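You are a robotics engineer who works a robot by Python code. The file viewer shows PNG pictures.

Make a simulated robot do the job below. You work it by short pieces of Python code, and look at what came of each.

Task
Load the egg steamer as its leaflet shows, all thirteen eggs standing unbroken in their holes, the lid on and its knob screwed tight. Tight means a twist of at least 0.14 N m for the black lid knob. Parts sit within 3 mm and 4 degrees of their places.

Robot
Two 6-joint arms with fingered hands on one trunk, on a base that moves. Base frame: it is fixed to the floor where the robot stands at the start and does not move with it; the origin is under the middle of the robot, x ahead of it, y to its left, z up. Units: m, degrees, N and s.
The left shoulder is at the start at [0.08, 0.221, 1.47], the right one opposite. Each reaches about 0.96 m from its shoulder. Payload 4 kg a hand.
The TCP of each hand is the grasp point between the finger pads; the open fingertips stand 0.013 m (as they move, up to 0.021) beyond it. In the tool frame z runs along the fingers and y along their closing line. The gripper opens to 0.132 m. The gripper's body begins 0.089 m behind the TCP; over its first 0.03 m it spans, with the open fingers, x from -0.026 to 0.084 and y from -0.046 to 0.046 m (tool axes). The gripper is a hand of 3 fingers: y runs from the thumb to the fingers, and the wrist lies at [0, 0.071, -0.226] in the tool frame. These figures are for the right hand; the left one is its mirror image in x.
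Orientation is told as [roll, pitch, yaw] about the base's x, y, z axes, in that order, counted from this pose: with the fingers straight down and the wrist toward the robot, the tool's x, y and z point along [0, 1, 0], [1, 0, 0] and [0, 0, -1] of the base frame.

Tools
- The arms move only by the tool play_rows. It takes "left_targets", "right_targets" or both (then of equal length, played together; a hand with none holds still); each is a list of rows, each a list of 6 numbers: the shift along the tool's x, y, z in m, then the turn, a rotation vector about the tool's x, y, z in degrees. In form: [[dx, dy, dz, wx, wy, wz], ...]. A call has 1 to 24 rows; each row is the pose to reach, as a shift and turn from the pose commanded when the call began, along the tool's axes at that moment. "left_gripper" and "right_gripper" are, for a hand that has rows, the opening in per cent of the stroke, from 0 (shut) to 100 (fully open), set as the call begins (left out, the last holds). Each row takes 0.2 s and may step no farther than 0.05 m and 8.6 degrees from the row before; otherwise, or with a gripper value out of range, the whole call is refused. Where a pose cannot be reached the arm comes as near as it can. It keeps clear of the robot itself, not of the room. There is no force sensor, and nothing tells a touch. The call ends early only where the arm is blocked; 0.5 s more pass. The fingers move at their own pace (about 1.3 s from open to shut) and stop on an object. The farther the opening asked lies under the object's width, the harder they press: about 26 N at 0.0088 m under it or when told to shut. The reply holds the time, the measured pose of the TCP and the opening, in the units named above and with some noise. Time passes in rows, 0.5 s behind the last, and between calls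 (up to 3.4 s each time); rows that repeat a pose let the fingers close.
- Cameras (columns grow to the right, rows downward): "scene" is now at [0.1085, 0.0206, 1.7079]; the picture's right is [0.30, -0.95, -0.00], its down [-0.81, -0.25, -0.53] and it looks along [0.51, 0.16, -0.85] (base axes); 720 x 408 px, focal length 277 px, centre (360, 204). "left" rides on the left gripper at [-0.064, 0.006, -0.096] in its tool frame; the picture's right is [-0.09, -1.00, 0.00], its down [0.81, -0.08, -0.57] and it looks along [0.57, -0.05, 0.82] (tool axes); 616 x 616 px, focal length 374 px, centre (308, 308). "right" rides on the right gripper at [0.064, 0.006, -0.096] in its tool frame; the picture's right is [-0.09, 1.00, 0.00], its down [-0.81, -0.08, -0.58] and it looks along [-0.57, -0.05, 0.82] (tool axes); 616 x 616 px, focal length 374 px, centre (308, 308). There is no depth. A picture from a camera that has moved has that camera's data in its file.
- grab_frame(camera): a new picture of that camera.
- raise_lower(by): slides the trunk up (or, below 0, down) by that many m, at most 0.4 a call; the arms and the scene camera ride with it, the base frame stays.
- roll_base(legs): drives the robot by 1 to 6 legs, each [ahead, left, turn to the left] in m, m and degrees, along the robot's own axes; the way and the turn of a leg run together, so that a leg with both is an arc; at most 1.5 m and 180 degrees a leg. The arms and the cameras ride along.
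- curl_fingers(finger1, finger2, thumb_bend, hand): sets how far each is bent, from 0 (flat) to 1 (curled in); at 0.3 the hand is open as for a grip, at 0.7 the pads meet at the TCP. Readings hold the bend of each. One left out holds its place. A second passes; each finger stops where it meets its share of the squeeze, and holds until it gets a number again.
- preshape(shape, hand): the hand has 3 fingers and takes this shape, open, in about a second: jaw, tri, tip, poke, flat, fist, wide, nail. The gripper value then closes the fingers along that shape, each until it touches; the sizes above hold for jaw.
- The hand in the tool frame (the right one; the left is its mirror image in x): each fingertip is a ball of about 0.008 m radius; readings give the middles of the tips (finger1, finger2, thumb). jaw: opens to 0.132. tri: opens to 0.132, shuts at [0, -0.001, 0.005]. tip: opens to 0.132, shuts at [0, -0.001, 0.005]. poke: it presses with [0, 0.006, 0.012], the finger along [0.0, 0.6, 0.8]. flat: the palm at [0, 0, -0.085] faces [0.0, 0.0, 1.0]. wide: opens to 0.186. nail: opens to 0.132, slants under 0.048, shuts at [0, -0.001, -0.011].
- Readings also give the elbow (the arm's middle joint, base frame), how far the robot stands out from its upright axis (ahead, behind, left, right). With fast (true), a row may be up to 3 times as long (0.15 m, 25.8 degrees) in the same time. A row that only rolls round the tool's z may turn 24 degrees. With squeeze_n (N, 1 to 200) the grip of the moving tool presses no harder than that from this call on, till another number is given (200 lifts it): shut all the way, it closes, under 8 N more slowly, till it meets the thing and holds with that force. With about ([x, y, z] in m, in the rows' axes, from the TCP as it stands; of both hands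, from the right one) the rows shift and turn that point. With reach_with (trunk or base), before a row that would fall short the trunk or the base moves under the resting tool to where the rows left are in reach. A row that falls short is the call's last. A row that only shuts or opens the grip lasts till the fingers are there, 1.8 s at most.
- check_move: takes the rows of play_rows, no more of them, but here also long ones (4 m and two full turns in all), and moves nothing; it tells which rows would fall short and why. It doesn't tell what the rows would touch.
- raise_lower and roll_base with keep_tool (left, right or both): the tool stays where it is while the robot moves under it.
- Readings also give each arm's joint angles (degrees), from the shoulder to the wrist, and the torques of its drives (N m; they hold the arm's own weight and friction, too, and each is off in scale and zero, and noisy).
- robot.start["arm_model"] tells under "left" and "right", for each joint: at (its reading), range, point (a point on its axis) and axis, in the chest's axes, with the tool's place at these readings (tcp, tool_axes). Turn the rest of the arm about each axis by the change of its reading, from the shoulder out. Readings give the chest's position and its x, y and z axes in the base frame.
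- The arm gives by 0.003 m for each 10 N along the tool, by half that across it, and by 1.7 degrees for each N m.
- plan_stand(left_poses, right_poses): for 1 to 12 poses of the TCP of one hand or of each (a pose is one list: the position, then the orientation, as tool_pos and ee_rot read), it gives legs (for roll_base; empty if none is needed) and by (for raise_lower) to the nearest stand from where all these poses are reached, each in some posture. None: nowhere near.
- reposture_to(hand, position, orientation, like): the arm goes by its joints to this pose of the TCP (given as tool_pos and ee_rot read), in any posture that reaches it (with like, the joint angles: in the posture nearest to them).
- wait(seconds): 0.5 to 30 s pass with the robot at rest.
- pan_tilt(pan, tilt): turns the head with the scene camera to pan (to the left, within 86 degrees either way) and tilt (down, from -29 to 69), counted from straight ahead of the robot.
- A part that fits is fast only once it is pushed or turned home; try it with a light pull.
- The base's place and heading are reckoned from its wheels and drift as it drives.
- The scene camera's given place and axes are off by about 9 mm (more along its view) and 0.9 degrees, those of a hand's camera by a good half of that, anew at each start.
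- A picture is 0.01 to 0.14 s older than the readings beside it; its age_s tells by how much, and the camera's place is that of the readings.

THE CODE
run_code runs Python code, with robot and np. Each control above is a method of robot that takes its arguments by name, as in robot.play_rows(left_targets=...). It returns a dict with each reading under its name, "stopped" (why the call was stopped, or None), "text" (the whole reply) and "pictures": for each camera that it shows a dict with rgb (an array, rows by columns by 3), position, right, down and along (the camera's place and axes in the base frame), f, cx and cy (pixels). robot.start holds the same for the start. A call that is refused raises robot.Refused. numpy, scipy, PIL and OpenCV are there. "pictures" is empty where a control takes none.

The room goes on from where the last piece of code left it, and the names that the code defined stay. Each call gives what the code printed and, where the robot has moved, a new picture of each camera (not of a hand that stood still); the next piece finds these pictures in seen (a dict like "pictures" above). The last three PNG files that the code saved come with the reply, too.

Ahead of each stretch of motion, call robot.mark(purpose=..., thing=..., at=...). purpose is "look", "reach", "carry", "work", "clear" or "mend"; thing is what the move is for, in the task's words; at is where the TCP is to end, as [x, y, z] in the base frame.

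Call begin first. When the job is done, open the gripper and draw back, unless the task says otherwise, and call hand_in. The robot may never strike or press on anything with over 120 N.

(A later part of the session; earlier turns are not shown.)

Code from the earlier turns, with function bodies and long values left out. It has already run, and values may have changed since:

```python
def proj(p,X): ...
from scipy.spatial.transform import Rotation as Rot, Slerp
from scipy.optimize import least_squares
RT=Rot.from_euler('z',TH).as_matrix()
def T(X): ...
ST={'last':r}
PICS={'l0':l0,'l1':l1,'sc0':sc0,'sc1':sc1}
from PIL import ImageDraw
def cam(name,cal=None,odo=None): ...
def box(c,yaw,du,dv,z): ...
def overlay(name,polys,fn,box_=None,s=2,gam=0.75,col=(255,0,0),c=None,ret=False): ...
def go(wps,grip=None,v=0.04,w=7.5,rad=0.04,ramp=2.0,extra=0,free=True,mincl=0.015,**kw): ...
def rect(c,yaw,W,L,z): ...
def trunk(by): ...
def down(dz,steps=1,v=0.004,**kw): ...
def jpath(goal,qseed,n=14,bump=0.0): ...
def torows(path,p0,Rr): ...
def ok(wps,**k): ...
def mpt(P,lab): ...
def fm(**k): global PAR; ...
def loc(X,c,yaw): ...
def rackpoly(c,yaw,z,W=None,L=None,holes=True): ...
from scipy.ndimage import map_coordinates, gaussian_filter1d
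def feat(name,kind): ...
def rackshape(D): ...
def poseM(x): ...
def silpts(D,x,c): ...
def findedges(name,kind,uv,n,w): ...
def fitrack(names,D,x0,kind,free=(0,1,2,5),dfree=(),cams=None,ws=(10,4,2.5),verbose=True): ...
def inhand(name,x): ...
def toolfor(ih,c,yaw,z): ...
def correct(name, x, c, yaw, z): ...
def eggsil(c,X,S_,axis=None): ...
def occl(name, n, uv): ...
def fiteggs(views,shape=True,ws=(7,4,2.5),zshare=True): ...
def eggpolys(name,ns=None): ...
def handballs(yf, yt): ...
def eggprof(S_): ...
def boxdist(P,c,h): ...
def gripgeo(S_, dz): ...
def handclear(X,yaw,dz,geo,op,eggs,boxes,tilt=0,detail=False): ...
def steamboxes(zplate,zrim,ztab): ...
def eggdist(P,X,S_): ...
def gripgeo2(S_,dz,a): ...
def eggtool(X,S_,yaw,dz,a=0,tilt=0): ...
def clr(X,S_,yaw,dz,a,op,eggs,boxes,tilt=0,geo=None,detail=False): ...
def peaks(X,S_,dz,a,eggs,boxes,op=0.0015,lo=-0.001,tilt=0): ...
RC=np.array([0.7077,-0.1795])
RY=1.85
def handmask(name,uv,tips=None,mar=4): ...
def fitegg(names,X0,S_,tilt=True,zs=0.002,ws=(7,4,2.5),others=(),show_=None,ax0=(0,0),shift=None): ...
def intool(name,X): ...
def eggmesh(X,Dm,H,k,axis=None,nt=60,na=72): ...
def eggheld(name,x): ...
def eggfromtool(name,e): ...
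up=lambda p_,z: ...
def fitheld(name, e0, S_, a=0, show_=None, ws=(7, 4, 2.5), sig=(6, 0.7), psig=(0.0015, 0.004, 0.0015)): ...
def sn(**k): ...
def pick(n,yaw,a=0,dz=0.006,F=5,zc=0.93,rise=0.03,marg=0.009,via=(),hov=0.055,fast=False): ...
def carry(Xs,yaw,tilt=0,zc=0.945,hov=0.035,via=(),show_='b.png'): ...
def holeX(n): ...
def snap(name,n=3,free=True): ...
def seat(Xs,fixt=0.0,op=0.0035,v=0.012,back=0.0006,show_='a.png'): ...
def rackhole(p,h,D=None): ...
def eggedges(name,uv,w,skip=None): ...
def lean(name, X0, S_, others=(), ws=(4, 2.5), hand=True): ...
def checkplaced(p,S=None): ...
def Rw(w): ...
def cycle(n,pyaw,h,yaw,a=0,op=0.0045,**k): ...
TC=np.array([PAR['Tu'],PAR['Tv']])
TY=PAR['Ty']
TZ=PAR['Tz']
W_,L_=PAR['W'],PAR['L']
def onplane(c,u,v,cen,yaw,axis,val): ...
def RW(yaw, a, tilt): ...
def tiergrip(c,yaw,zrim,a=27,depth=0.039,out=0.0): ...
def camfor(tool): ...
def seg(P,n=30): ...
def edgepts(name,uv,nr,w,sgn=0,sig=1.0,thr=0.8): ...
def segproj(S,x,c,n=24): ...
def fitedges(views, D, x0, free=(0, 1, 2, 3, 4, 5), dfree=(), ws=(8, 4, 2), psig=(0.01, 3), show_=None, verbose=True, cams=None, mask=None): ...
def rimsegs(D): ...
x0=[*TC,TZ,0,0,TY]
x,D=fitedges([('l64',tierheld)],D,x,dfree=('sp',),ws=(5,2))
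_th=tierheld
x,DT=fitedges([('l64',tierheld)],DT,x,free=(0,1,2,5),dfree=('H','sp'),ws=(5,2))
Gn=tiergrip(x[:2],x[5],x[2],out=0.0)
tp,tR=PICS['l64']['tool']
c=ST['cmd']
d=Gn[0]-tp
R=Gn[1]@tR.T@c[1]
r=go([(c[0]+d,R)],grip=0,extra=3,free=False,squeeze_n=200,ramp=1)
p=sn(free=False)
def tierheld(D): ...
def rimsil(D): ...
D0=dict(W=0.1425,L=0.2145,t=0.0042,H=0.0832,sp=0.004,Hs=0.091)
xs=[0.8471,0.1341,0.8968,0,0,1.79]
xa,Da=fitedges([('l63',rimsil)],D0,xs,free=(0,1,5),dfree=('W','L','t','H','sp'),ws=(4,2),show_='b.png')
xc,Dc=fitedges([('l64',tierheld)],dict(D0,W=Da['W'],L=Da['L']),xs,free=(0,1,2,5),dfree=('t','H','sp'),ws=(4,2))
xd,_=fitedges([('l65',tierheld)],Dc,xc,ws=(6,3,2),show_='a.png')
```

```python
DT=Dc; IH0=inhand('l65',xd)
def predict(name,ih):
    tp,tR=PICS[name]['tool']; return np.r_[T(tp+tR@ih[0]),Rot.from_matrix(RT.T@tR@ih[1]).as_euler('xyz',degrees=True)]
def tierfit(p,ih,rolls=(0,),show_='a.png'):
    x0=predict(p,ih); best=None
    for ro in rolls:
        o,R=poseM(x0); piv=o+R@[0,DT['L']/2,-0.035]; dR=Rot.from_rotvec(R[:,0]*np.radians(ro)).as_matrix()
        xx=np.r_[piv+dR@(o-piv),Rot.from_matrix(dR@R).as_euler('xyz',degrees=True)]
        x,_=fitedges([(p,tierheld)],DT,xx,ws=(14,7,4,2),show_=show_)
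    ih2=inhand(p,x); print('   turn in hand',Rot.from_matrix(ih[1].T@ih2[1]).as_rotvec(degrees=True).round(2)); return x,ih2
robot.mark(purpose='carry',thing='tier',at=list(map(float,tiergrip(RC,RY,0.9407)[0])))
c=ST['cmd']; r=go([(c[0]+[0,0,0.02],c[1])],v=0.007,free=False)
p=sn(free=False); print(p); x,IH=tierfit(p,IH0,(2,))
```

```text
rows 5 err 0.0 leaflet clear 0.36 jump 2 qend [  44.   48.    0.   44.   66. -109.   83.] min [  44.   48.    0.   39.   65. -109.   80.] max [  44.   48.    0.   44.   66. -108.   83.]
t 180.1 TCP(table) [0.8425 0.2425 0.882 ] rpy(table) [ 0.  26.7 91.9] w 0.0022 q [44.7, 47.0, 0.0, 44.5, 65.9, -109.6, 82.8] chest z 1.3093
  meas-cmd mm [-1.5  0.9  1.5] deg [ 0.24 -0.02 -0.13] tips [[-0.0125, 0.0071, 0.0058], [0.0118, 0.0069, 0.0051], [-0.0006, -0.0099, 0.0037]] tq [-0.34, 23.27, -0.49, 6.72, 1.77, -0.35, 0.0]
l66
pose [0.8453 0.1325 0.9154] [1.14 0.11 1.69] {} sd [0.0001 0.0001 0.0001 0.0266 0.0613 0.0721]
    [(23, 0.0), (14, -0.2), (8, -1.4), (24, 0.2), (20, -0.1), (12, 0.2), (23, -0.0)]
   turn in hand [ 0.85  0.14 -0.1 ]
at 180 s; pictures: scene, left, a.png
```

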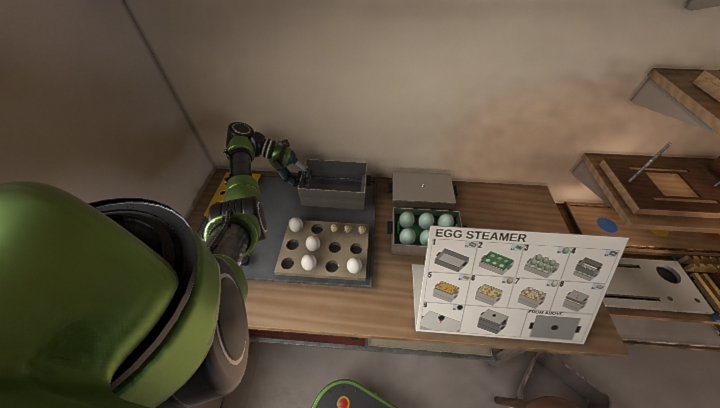

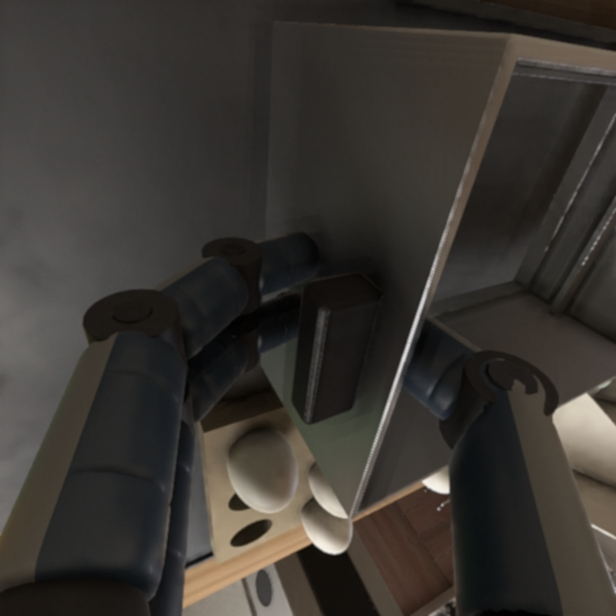

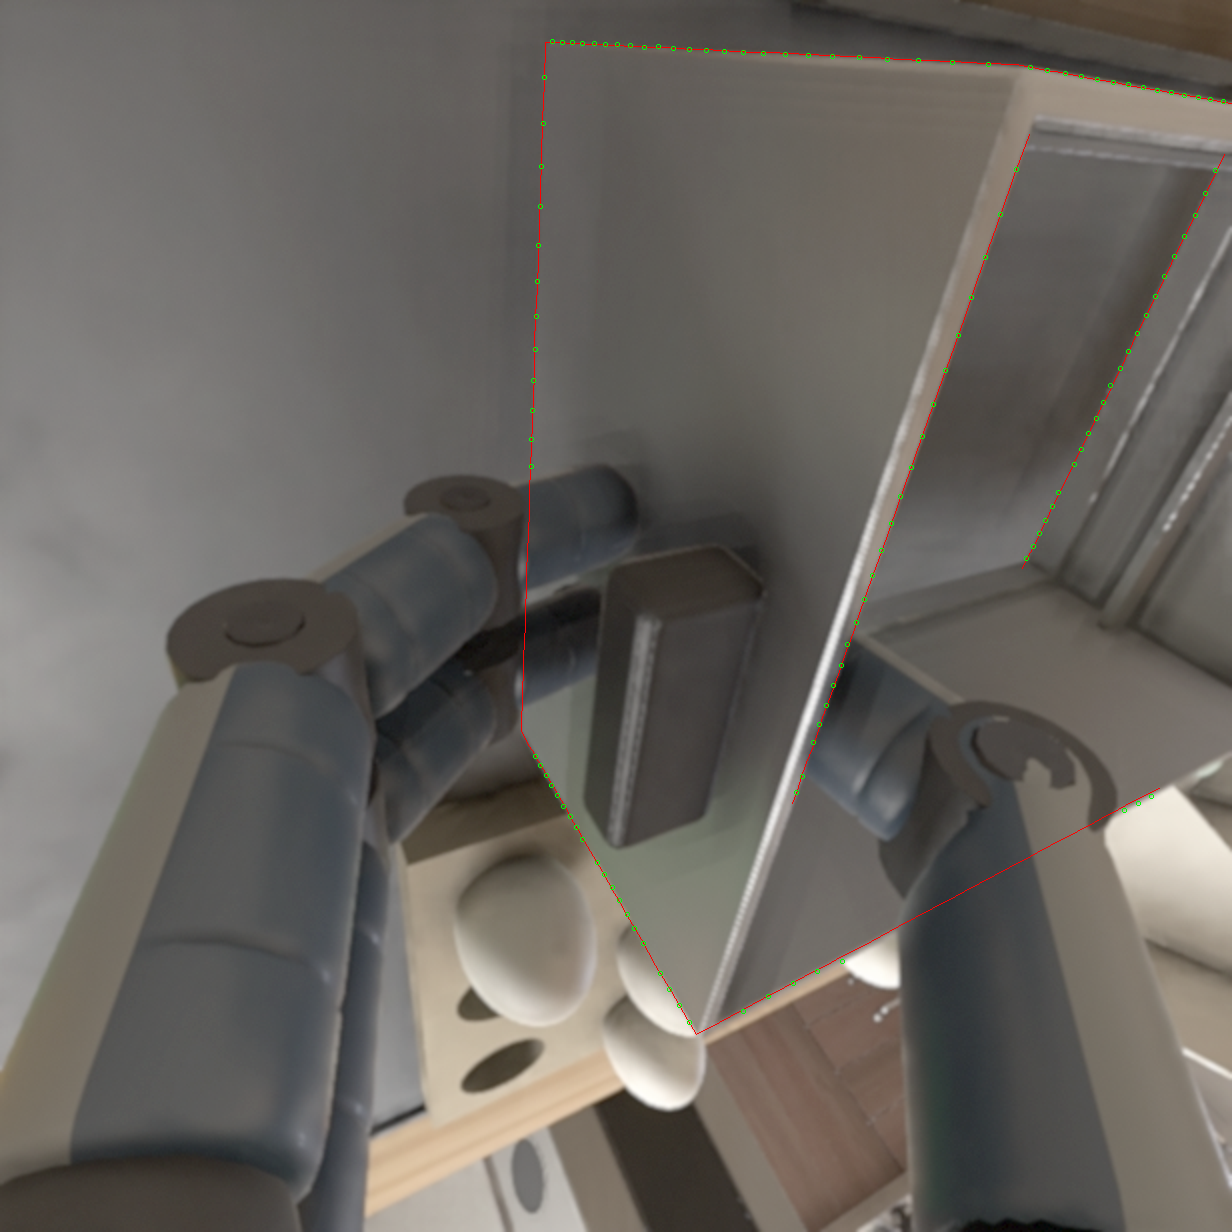

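```python
ZT=0.8562+DT['H']
r=trunk(0.085)
goal=toolfor(IH,RC,1.8,ZT+0.043); c=ST['cmd']
Wp=[(up(goal[0],c[0][2]),goal[1]),goal]; print(T(c[0]),T(goal[0]))
assert ok(Wp,v=0.03,rad=0.02,ramp=4)
r=go(Wp,v=0.03,rad=0.02,ramp=4,free=False)
p=sn(free=False); print(p); x,IH=tierfit(p,IH)
overlay(p,seg(rect(RC,1.8,DT['W'],DT['L'],0.8562))+seg(rect(RC,1.8,DT['W']-0.008,DT['L']-0.008,0.8562)),'b.png',s=2,gam=0.6)
```

```text
t 181.6 TCP(table) [0.8436 0.2409 0.9648] rpy(table) [ 0.  26.7 92.1] w 0.0023 q [44.7, 47.0, 0.0, 44.5, 65.9, -109.6, 82.8] chest z 1.3932
  meas-cmd mm [-0.3 -0.8 -0.7] [-1.03, 23.46, -0.32, 7.02, 1.63, -0.22, -0.04]
[0.844  0.2416 0.9655] [ 0.705  -0.0705  0.9477]
rows 16 err 0.0 leaflet clear 0.129 jump 7 qend [ 14.  14.   0.  96.  66. -89. 112.] min [  14.   14.    0.   45.   66. -109.   84.] max [ 44.  47.   0.  98.  70. -89. 114.]
t 186.0 TCP(table) [ 0.7021 -0.0707  0.9478] rpy(table) [-0.1 27.8 92. ] w 0.0023 q [14.5, 13.1, 0.0, 96.5, 66.0, -88.8, 111.5] chest z 1.3934
  meas-cmd mm [-2.9 -0.2  0.1] deg [ 0.04  0.03 -0.01] tips [[-0.0125, 0.0071, 0.0058], [0.0118, 0.0069, 0.0051], [-0.0006, -0.0099, 0.0037]] tq [-0.26, 14.08, -0.47, 7.7, 1.76, 0.51, -0.1]
l67
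pose [ 0.7067 -0.1785  0.9824] [-0.32  0.21  2.45] {} sd [0.0002 0.0001 0.0001 0.0341 0.0799 0.1189]
    [(23, -0.0), (15, -0.3), (5, -1.6), (21, 0.2), (21, -0.0), (6, 0.1), (23, -0.1)]
   turn in hand [-0.37  0.2   0.57]
at 186 s; pictures: scene, right, left, a.png, b.png
```

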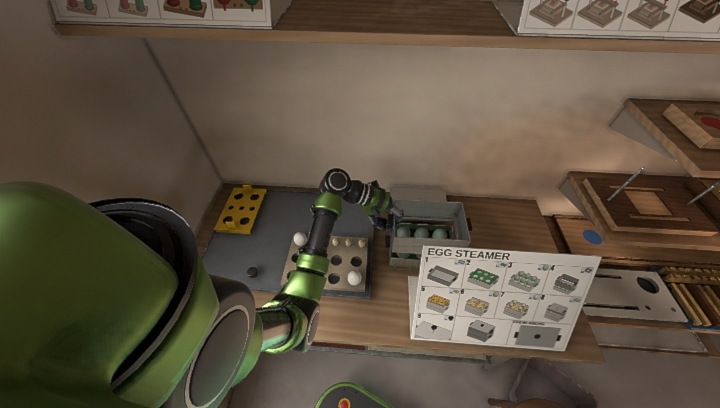

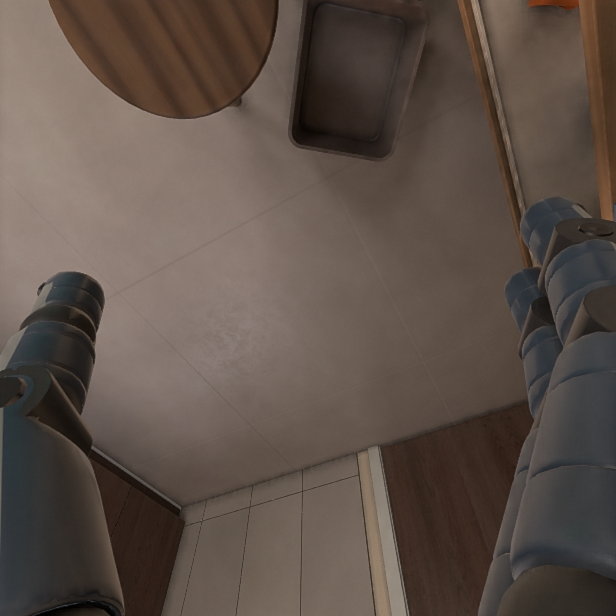

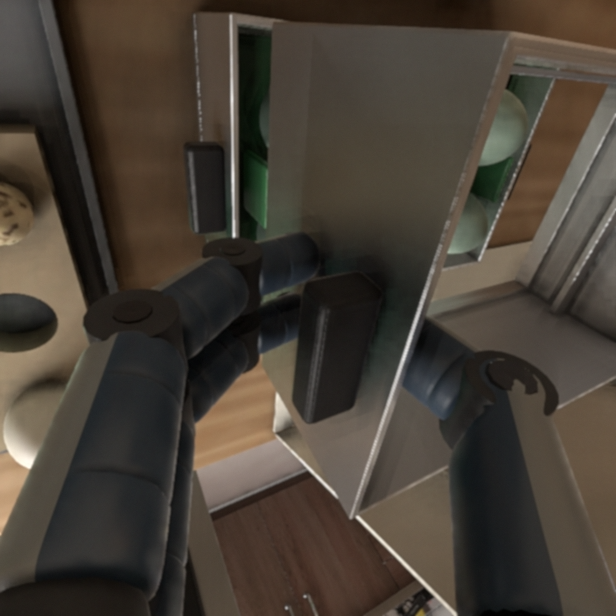

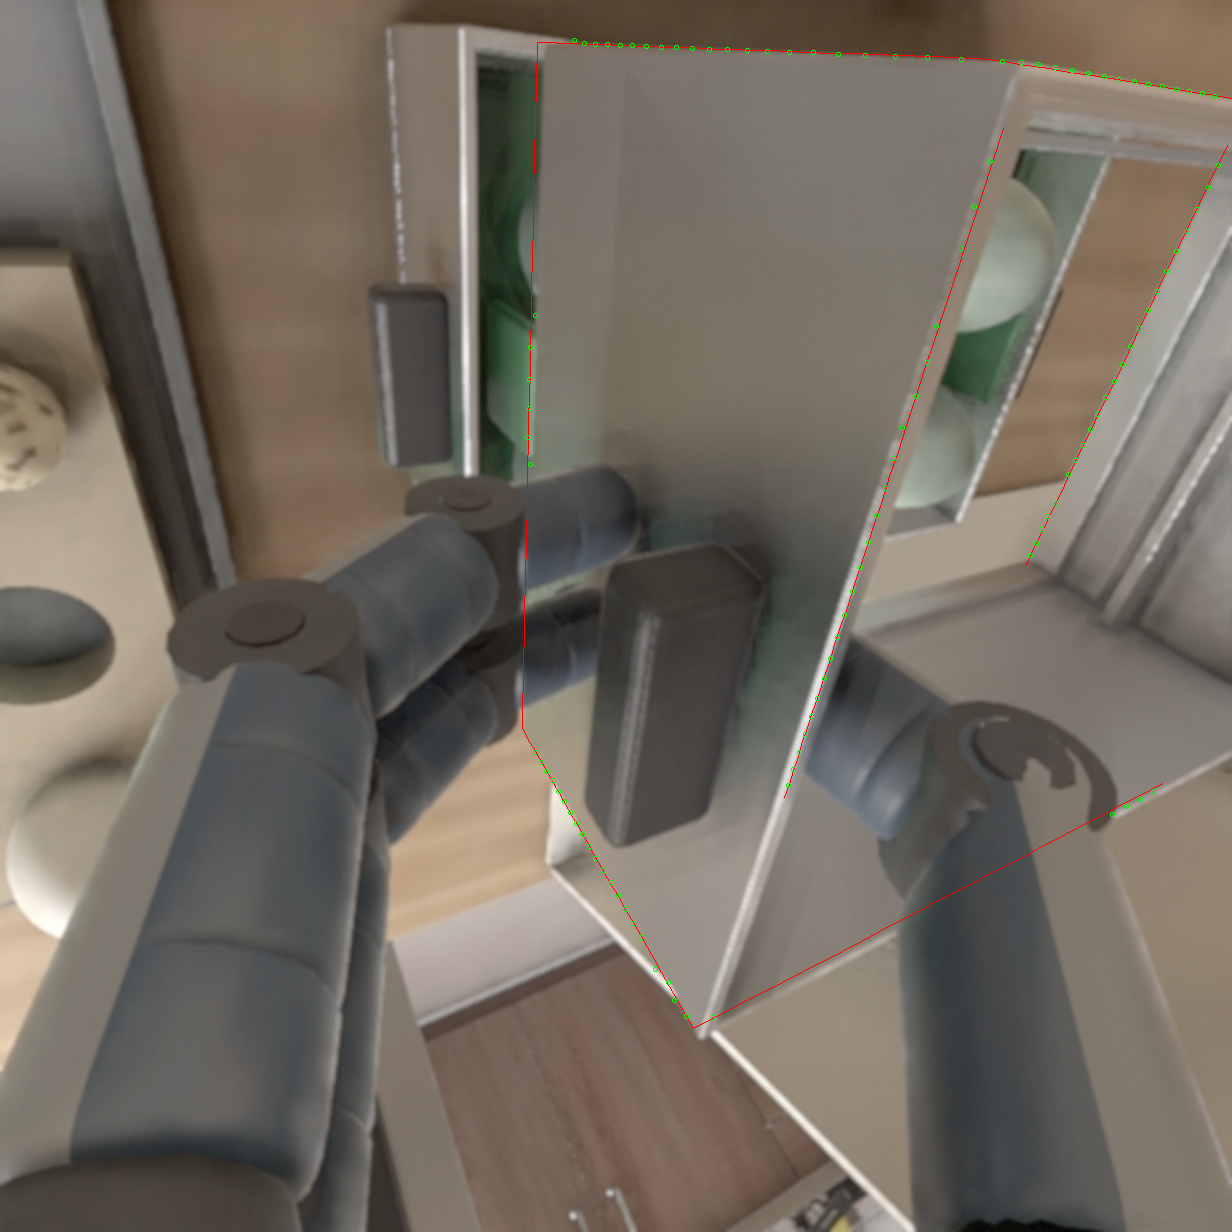

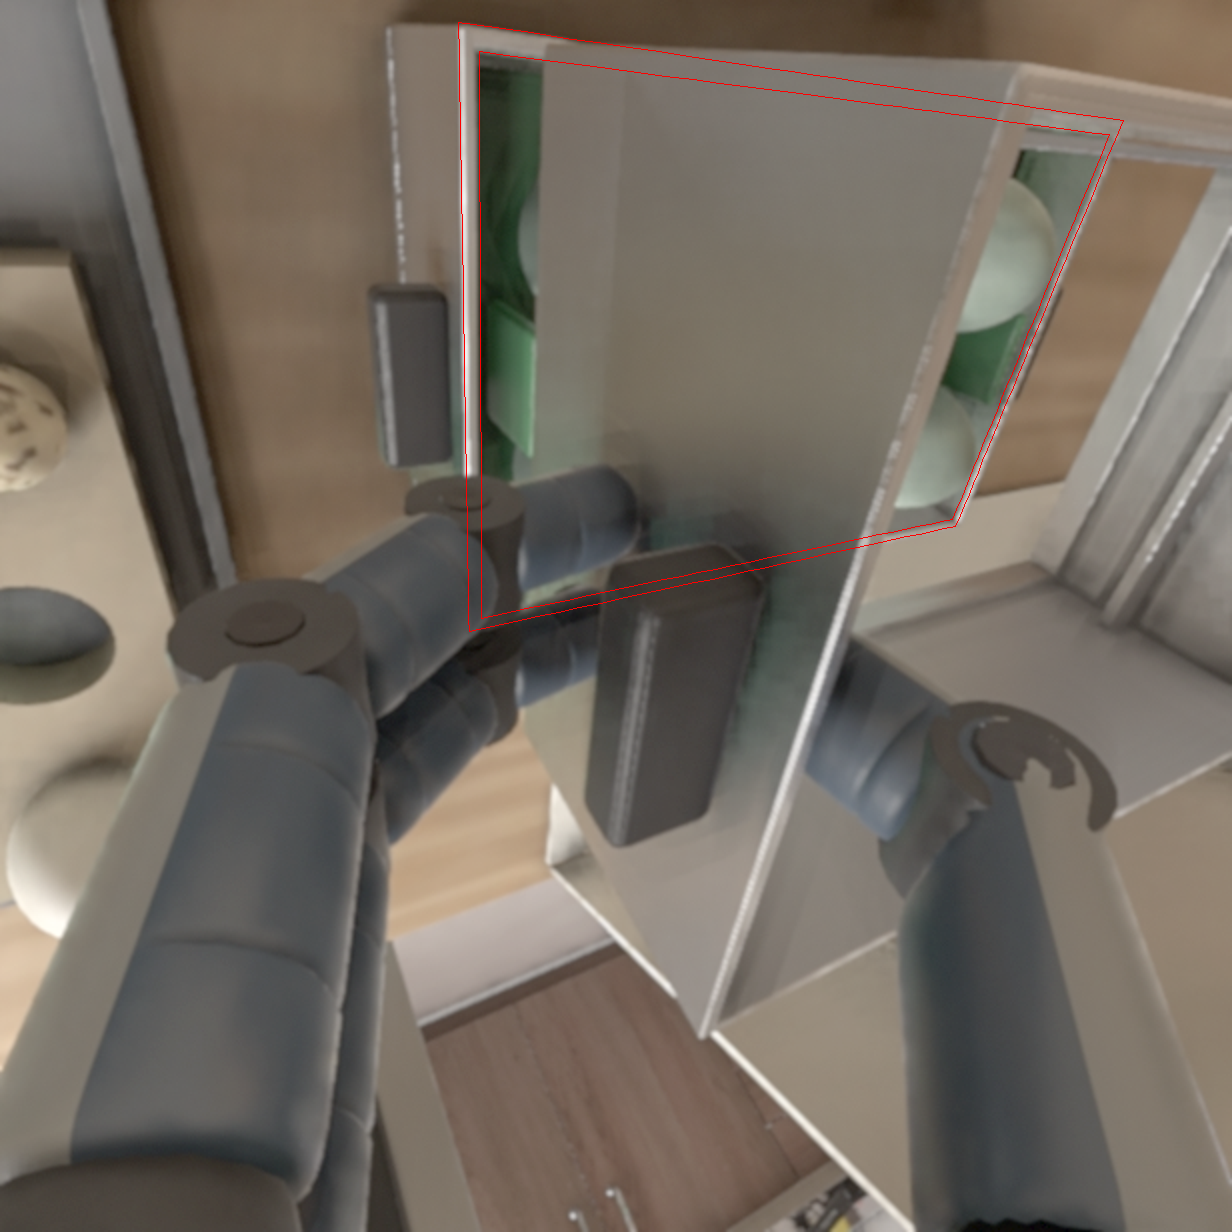

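```python
def tierheld2(D):
    w,l,t,H=D['W']/2,D['L']/2,D['t'],D['H']; hw,hd,h0,h1=D['hw'],D['hd'],D['h0'],D['h1']
    return [((0.02,l-t,0),(w-t,l-t,0),(0,-1,0),0,1),
            ((w,l,0),(w,l-0.05,0),(1,0,0),0),
            ((-w,l,0),(-w,l-0.04,0),(-1,0,0),0,1),((-w,l-0.13,0),(-w,l-0.2,0),(-1,0,0),0,1),
            ((w,l,0),(w,l,-H),(1,0,0),0),((-w,l,0),(-w,l,-H),(-1,0,0),0,1),((0.01,l,-H),(w,l,-H),(0,0,-1),0),
            ((-w+D['sp'],-l+D['sp'],-D['Hs']),(w-D['sp'],-l+D['sp'],-D['Hs']),(0,1,0),0),
            ((hw,l+hd-0.002,-h1),(hw,l+0.002,-h1),(1,0,0),1,1),((-hw+0.002,l+hd,-h1),(hw-0.002,l+hd,-h1),(0,0,-1),0,1),((-hw,l+hd-0.002,-h0),(-hw,l+0.002,-h0),(-1,0,0),1,1)]
DT.update(hw=0.022,hd=0.016,h0=0.0115,h1=0.0205)
x64,_=fitedges([('l64',tierheld2)],DT,xc,free=(0,1,2,5),ws=(3,2))
_,DT=fitedges([('l64',tierheld2)],DT,x64,free=(5,),dfree=('hd','h0','h1'),ws=(8,4,2))
x66,_=fitedges([('l66',tierheld2)],DT,predict('l66',IH0)+[0,0,-0.0015,0.85,0,0],ws=(6,3,2)); ih66=inhand('l66',x66)
x,_=fitedges([('l67',tierheld2)],DT,predict('l67',ih66),ws=(4,3,2),show_='a.png'); IH=inhand('l67',x)
def pansegs(D):
    w,l,t=D['W']/2,D['L']/2,D['t']
    return [((w,l,0),(w,l-0.018,0),(1,0,0),-1),((w,l,0),(w,l,-0.05),(1,0,0),-1),((-0.015,l-t,0),(w-t,l-t,0),(0,-1,0),-1),((-w,-l,0),(w-0.015,-l,0),(0,-1,0),-1),((-w,-l,0),(-w,-l+0.04,0),(-1,0,0),0)]
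xp,_=fitedges([('l67',pansegs)],DT,[*RC,0.8562,0,0,1.8],free=(0,1,2,5),ws=(4,2),show_='b.png')
```

```text
pose [0.8463 0.1335 0.8963] [0.   0.   1.74] {} sd [0.0001 0.0001 0.0001 0.0545]
    [(24, -0.0), (13, -0.2), (17, 0.2), (9, -1.0), (24, 0.2), (23, -0.0), (24, 0.0), (23, -0.0), 0, 0, 0]
pose [0.8463 0.1335 0.8963] [0.   0.   1.74] {'hd': 0.0185, 'h0': 0.0103, 'h1': 0.0183} sd [0.0136 0.0001 0.0001 0.0001]
    [(24, -0.0), (14, -0.2), (16, 0.2), (8, -1.0), (24, 0.2), (23, -0.0), (24, -0.0), (23, -0.0), (24, -0.0), (24, 0.0), (24, -0.0)]
pose [0.8453 0.1326 0.9156] [1.11 0.17 1.68] {} sd [0.0001 0.     0.0001 0.0313 0.0424 0.0456]
    [(24, 0.0), (14, -0.1), (22, -0.2), (18, -1.2), (24, -0.0), (22, 0.1), (24, 0.2), (23, -0.3), (24, 0.2), (23, -0.1), (24, 0.2)]
pose [ 0.7061 -0.1791  0.983 ] [0.01 0.18 2.08] {} sd [0.0001 0.     0.0001 0.0247 0.0356 0.0494]
    [(24, 0.3), (14, -0.2), (21, 0.1), (18, -0.2), (22, 0.1), (22, 0.2), (22, 0.1), (23, -0.3), (24, 0.1), (24, 0.0), (24, -0.0)]
pose [ 0.7095 -0.1791  0.858 ] [0.   0.   3.09] {} sd [0.0002 0.0002 0.0003 0.0938]
    [(24, -0.0), (23, 0.1), (20, 0.5), (24, -0.3), (22, 0.1)]
at 186 s; pictures: a.png, b.png
```

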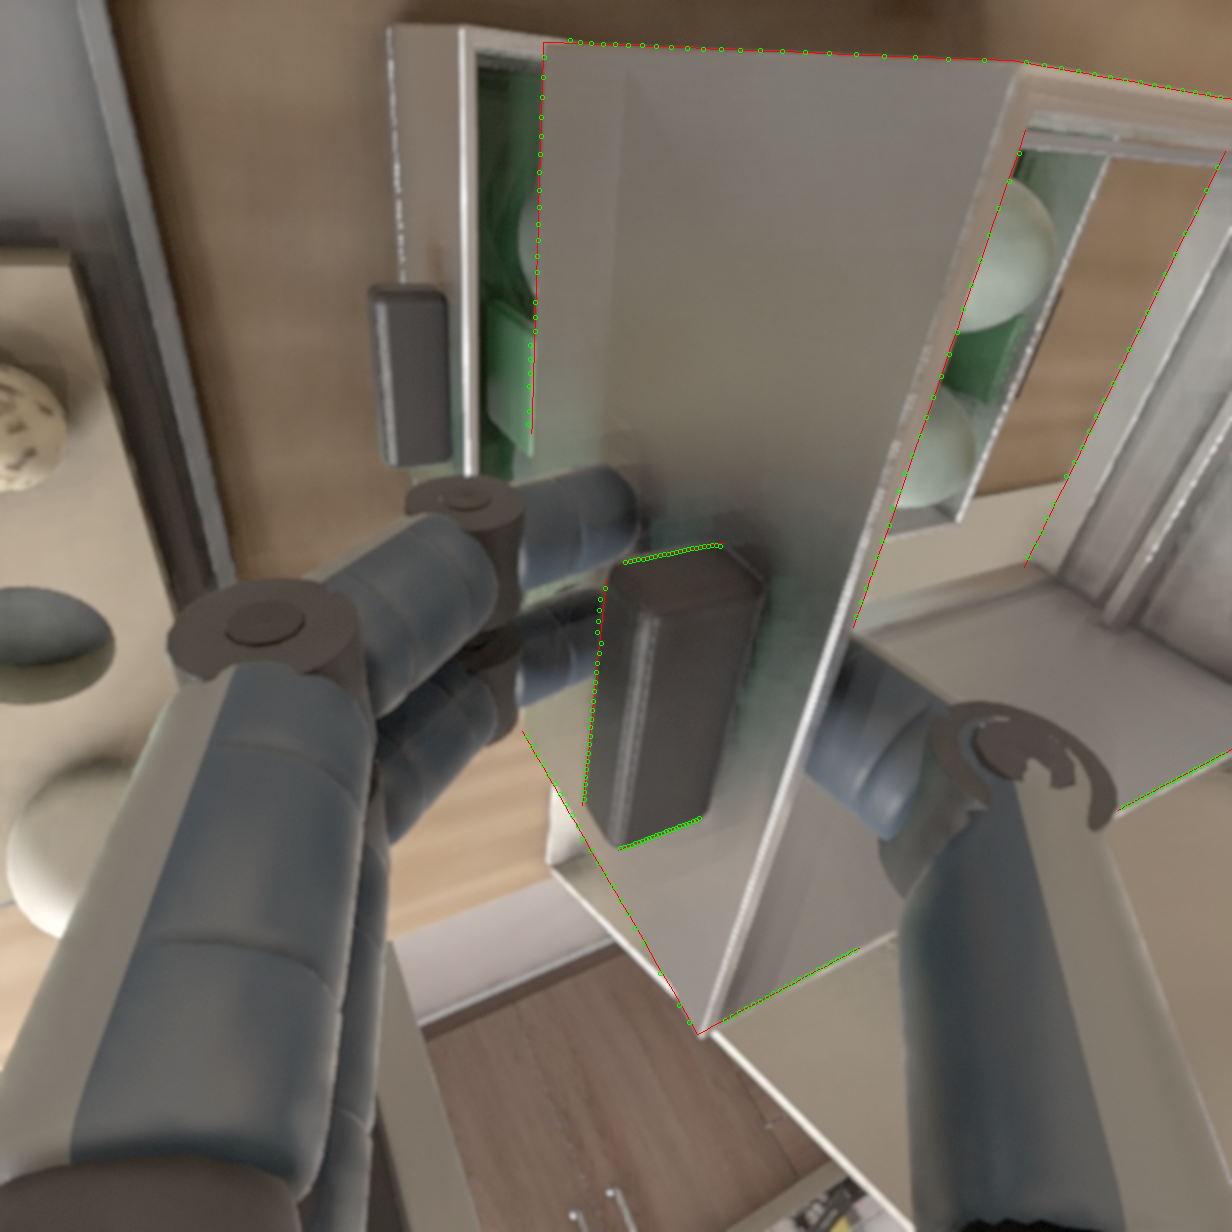

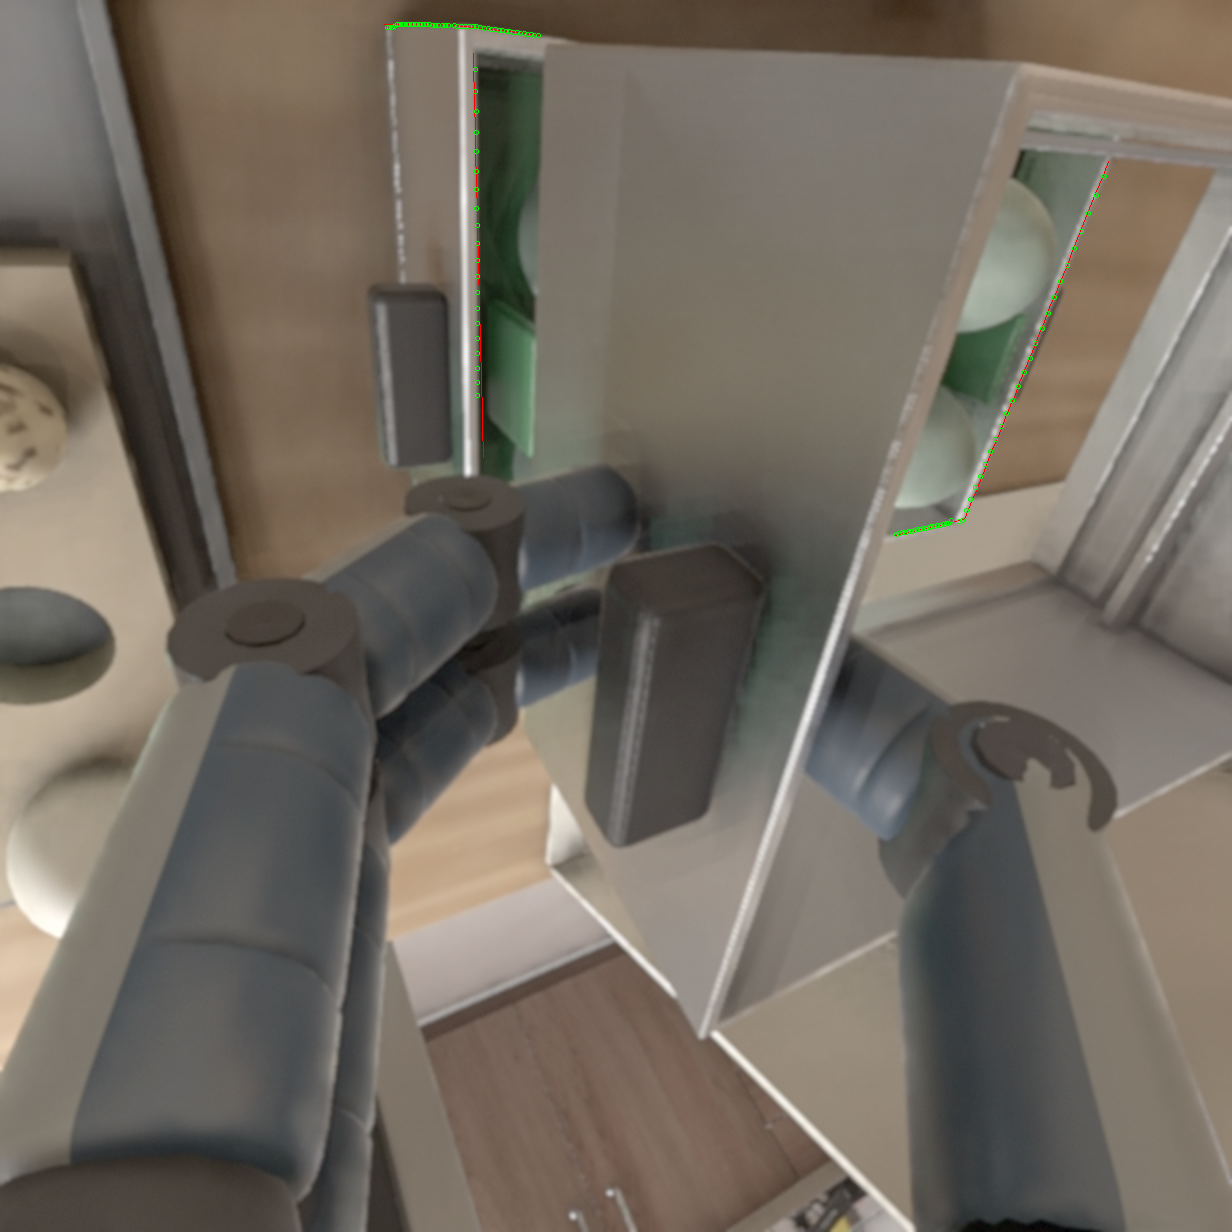

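```python
def pansegs(D,far=0.018):
    w,l,t=D['W']/2,D['L']/2,D['t']
    return [((w,l,0),(w,l-far,0),(1,0,0),-1),((w,l,-0.004),(w,l,-0.05),(1,0,0),-1),((-0.015,l-t,0),(w-t,l-t,0),(0,-1,0),-1),((-w,-l,0),(w-0.015,-l,0),(0,-1,0),-1),((-w+t,-l+t,0),(-w+t,-l+0.04,0),(-1,0,0),1)]
xp,_=fitedges([('l67',pansegs)],DT,[*RC,0.8562,0,0,1.8],free=(0,1,2,5),ws=(4,2))
xp2,_=fitedges([('l67',pansegs)],DT,[*RC,0.8562,0,0,1.8],free=(0,1),ws=(4,2))
def panall(D):
    w,l,t=D['W']/2,D['L']/2,D['t']
    return [((w,l,0),(w,-l,0),(1,0,0),0),((-w,l,0),(-w,-l,0),(-1,0,0),0),((-w+t,l-t,0),(w-t,l-t,0),(0,-1,0),-1),((-w,l,0),(w,l,0),(0,1,0),-1),((w-t,l-t,0),(w-t,-l+t,0),(-1,0,0),-1),((-w+t,l-t,0),(-w+t,-l+t,0),(1,0,0),-1)]
xq,Dq=fitedges([('l62',panall)],DT,[*RC,0.8562,0,0,1.8],free=(0,1,2,5),dfree=('t',),ws=(4,2),show_='a.png')
```

```text
pose [ 0.7076 -0.1781  0.8586] [0.   0.   2.03] {} sd [0.0001 0.0001 0.0002 0.0604]
    [(24, -0.3), (23, 0.4), (24, 0.1), (24, 0.0), (23, 0.0)]
pose [ 0.7072 -0.1788  0.8562] [0.  0.  1.8] {} sd [0.0001 0.0001]
    [(24, -0.4), (24, 0.3), (24, 0.0), 0, (24, -1.2)]
pose [ 0.7077 -0.1777  0.856 ] [0.   0.   1.72] {'t': 0.0028} sd [0.0001 0.0001 0.0002 0.0714 0.0001]
    [(16, -0.0), (7, 0.0), (24, 0.0), (24, 0.0), (16, -0.0), (10, 0.0)]
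at 186 s; pictures: a.png
```

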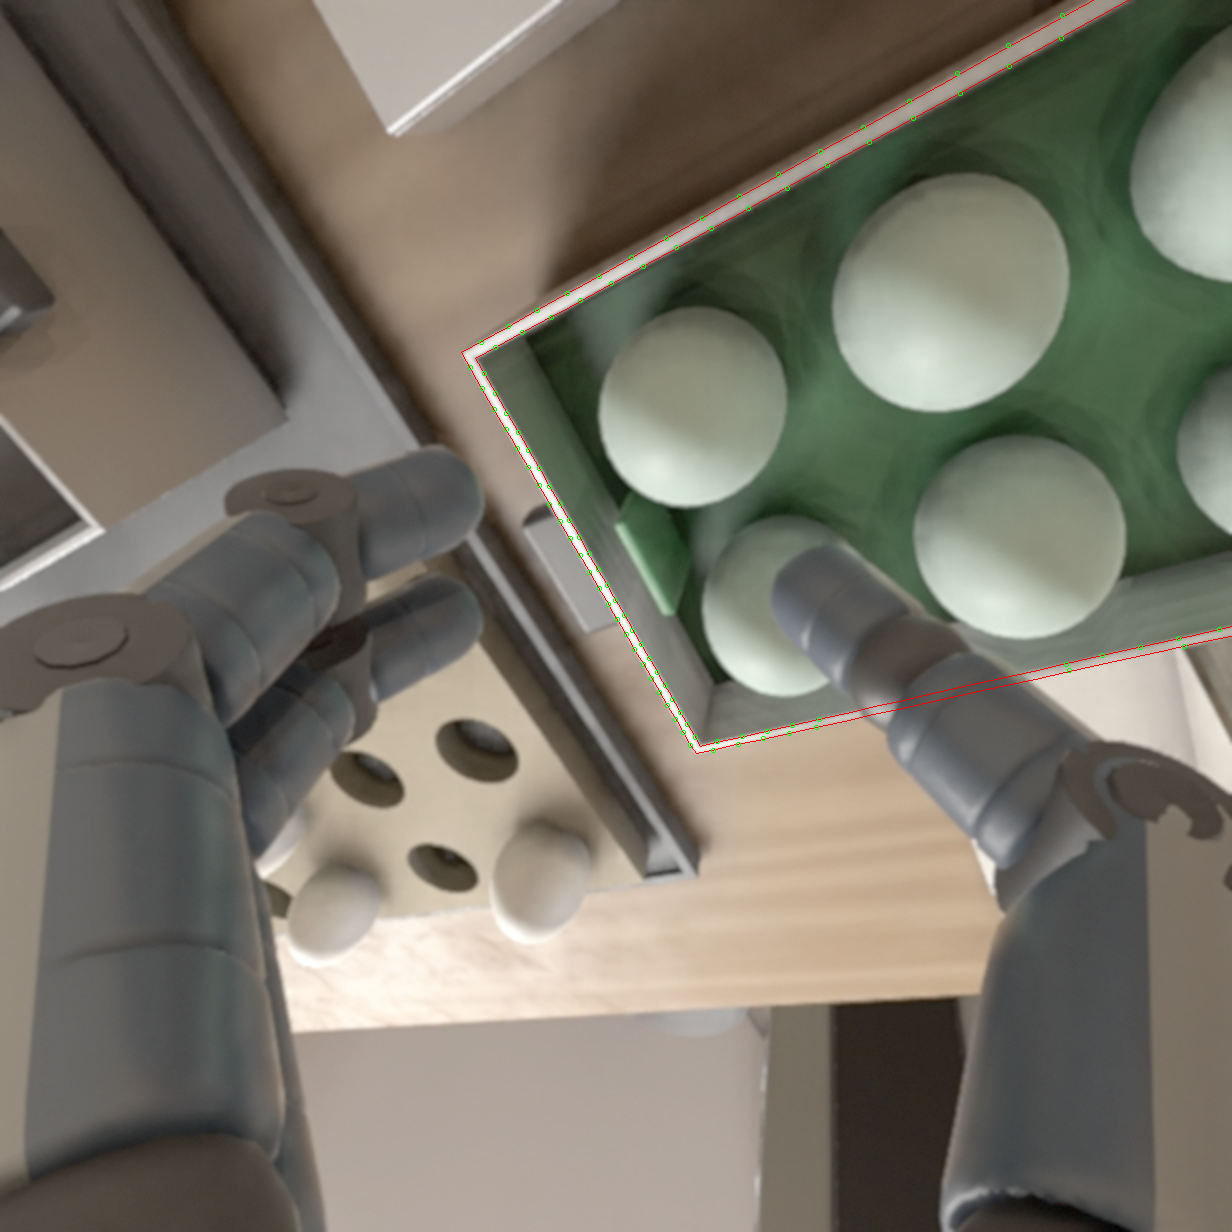

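```python
goal=correct('l67',x,(0.7073,-0.1785),1.9,ZT+0.014); c=ST['cmd']
r=go([(up(goal[0],c[0][2]-0.008),goal[1]),goal],v=0.01,rad=0.005,free=False)
p=sn(free=False); print(p)
x,_=fitedges([(p,tierheld2)],DT,predict(p,IH),ws=(4,3,2),show_='a.png'); IH=inhand(p,x)
def pan3(D):
    w,l,t=D['W']/2,D['L']/2,D['t']
    return [((w,l,-0.004),(w,l,-0.05),(1,0,0),-1),((-0.015,l-t,0),(w-t,l-t,0),(0,-1,0),-1),((-w,-l,0),(w-0.015,-l,0),(0,-1,0),-1),((-w+t,-l+t,0),(-w+t,-l+0.03,0),(-1,0,0),1)]
xp,_=fitedges([(p,pan3)],DT,[*RC,0.8565,0,0,1.9],free=(0,1,5),ws=(4,2),show_='b.png')
```

```text
rows 5 err 0.0 leaflet clear 0.131 jump 1 qend [ 14.  13.   0.  92.  66. -87. 107.] min [ 14.  13.   0.  92.  66. -89. 107.] max [ 14.  14.   0.  95.  66. -87. 111.]
t 187.4 TCP(table) [ 0.7046 -0.0704  0.9213] rpy(table) [-0.1 27.8 92. ] w 0.0023 q [14.6, 12.6, 0.0, 92.5, 66.2, -87.1, 107.3] chest z 1.3934
  meas-cmd mm [-2.2 -0.5  2.1] deg [0.04 0.21 0.17] tips [[-0.0125, 0.0071, 0.0058], [0.0118, 0.0069, 0.0051], [-0.0006, -0.0099, 0.0037]] tq [-0.6, 13.74, -0.38, 7.61, 1.71, 0.58, -0.11]
l68
pose [ 0.7086 -0.1786  0.9553] [0.05 0.25 1.97] {} sd [0.0001 0.     0.0001 0.0229 0.0332 0.0467]
    [(23, 0.0), (14, -0.2), (23, 0.1), (18, -0.1), (24, 0.2), (23, 0.4), (24, 0.0), (24, -0.1), (24, -0.1), (24, -0.2), (24, -0.2)]
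pose [ 0.7068 -0.182   0.8565] [0.   0.   1.16] {} sd [0.0001 0.0002 0.0587]
    [(24, 0.0), (5, -0.2), (23, -0.0), (24, 0.0)]
at 187 s; pictures: scene, left, a.png, b.png
```

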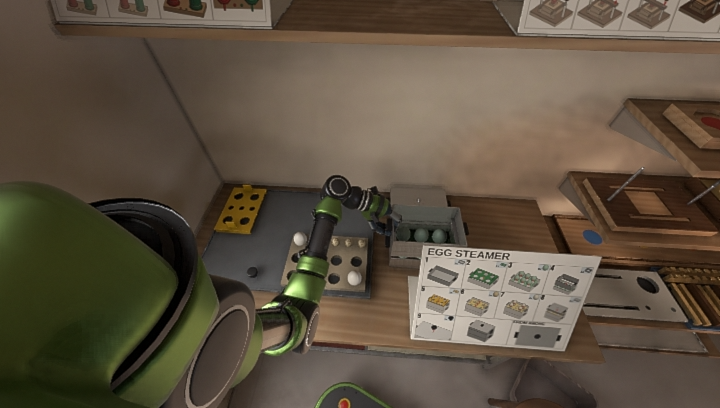

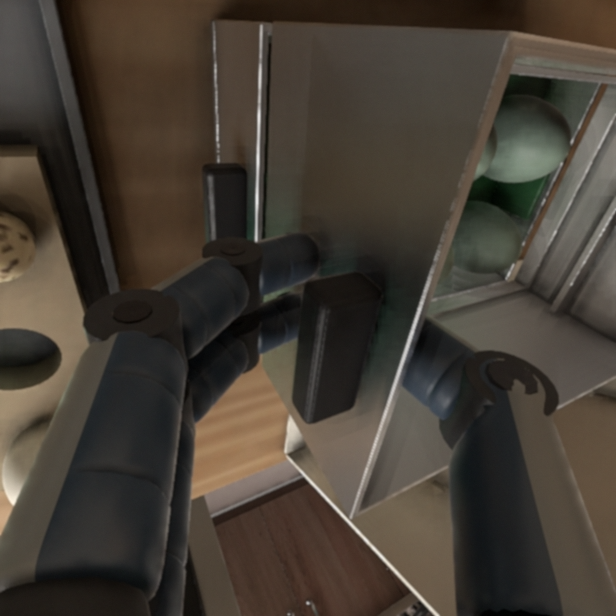

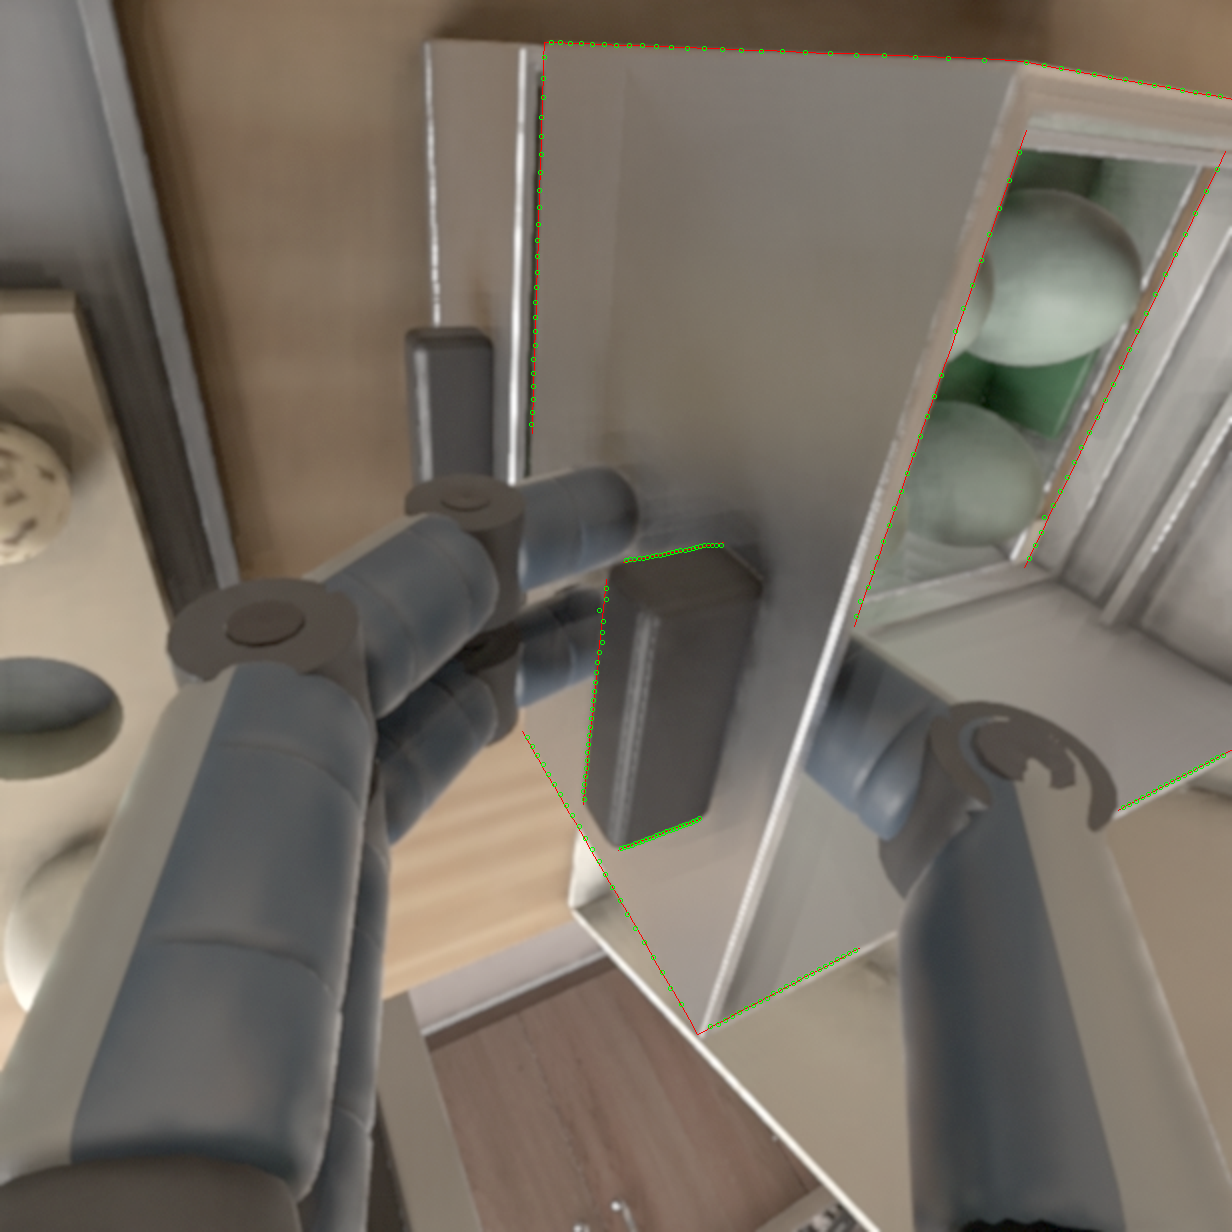

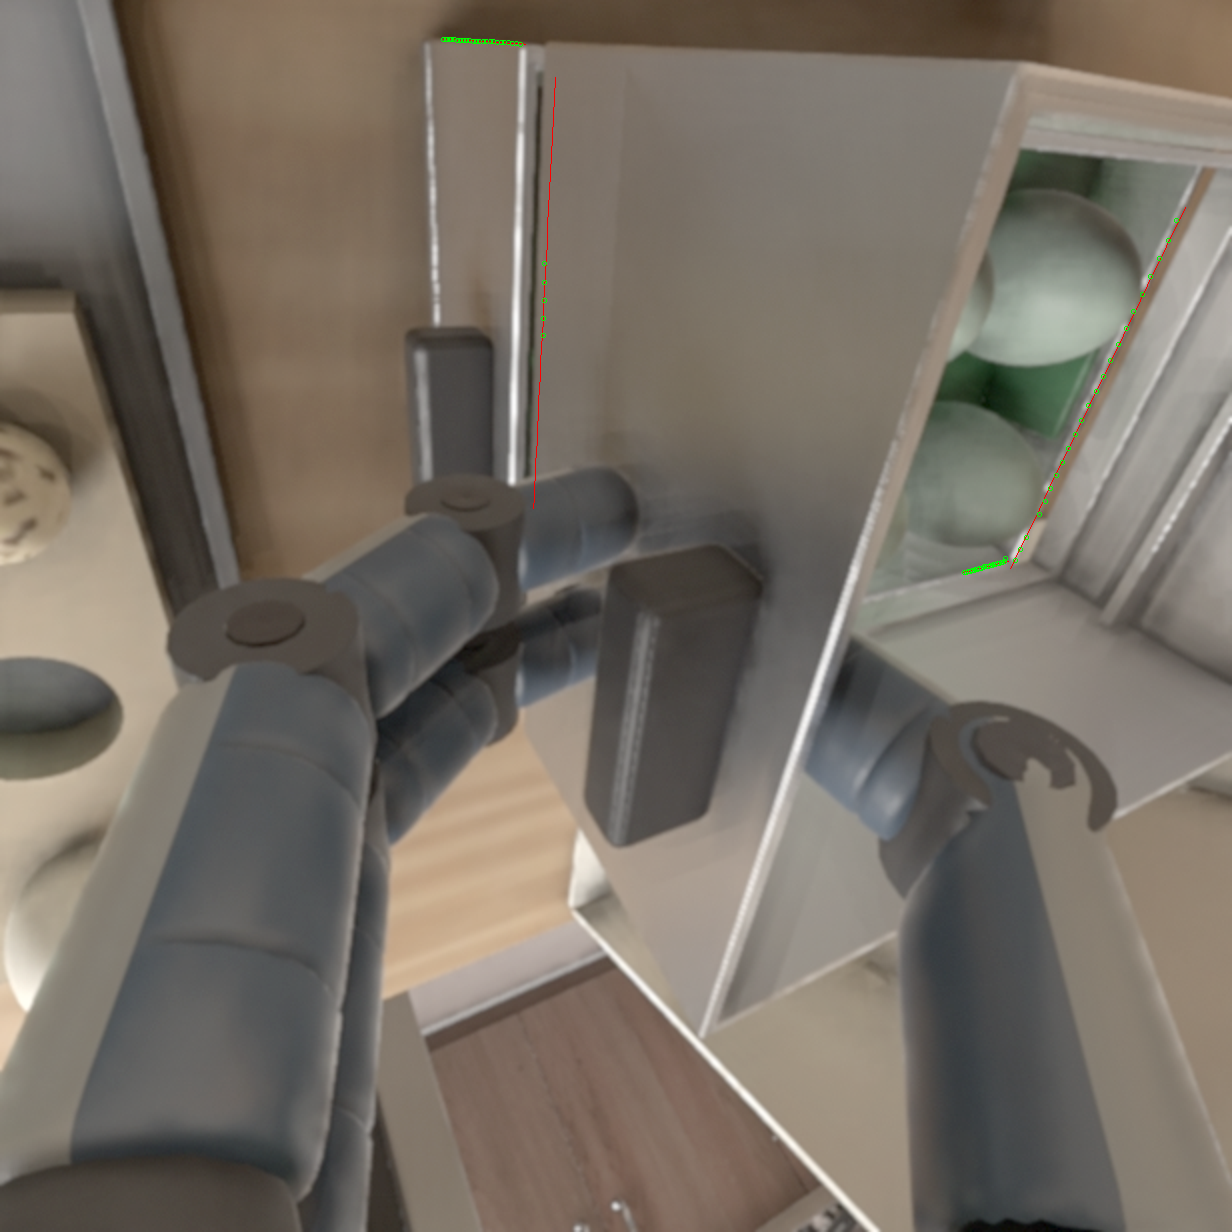

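```python
def pan4(D):
    w,l,t=D['W']/2,D['L']/2,D['t']
    return [((w,l,-0.004),(w,l,-0.05),(1,0,0),-1),((0.02,l-t,0),(w-t,l-t,0),(0,-1,0),-1),((-w,-l-D['e'],0),(w-0.015,-l-D['e'],0),(0,-1,0),-1),((-w+D['n'],-l+t,0),(-w+D['n'],-l+0.03,0),(-1,0,0),1)]
for n_ in ('l67','l68'):
    xp,Dp=fitedges([(n_,pan4)],dict(DT,e=0.002,n=0.003),[0.7073,-0.1785,0.8565,0,0,1.9],free=(0,1),dfree=('e','n'),ws=(3,2),show_='b.png')
o,R=poseM(x); print('tier foot centre',o+R@[0,0,-0.088],'left end',o+R@[0,DT['L']/2,-0.088],'right end',o+R@[0,-DT['L']/2,-0.088])
print('pan left',box(xp[:2],1.9,0,DT['L']/2,0),'right',box(xp[:2],1.9,0,-DT['L']/2,0))
overlay('l68',[],'a.png',box_=(200,10,300,90),s=10,gam=0.6)
overlay('l68',[],'c.png',box_=(420,220,580,340),s=7,gam=0.8)
```

```text
pose [ 0.7073 -0.1788  0.8565] [0.  0.  1.9] {'e': 0.0027, 'n': 0.0028} sd [0.0001 0.0001 0.0002 0.0002]
    [(24, 0.0), (24, 0.0), (24, -0.0), (24, -0.0)]
pose [ 0.7076 -0.1773  0.8565] [0.  0.  1.9] {'e': 0.0045, 'n': 0.0018} sd [0.0001 0.0001 0.0002 0.0002]
    [(19, -0.0), (24, 0.0), (22, -0.0), (24, 0.0)]
tier foot centre [ 0.7082 -0.1785  0.8673] left end [ 0.7045 -0.072   0.8674] right end [ 0.7119 -0.285   0.8672]
pan left [ 0.7041 -0.0708  0.    ] right [ 0.7112 -0.2838  0.    ]
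at 187 s; pictures: b.png, a.png, c.png
```

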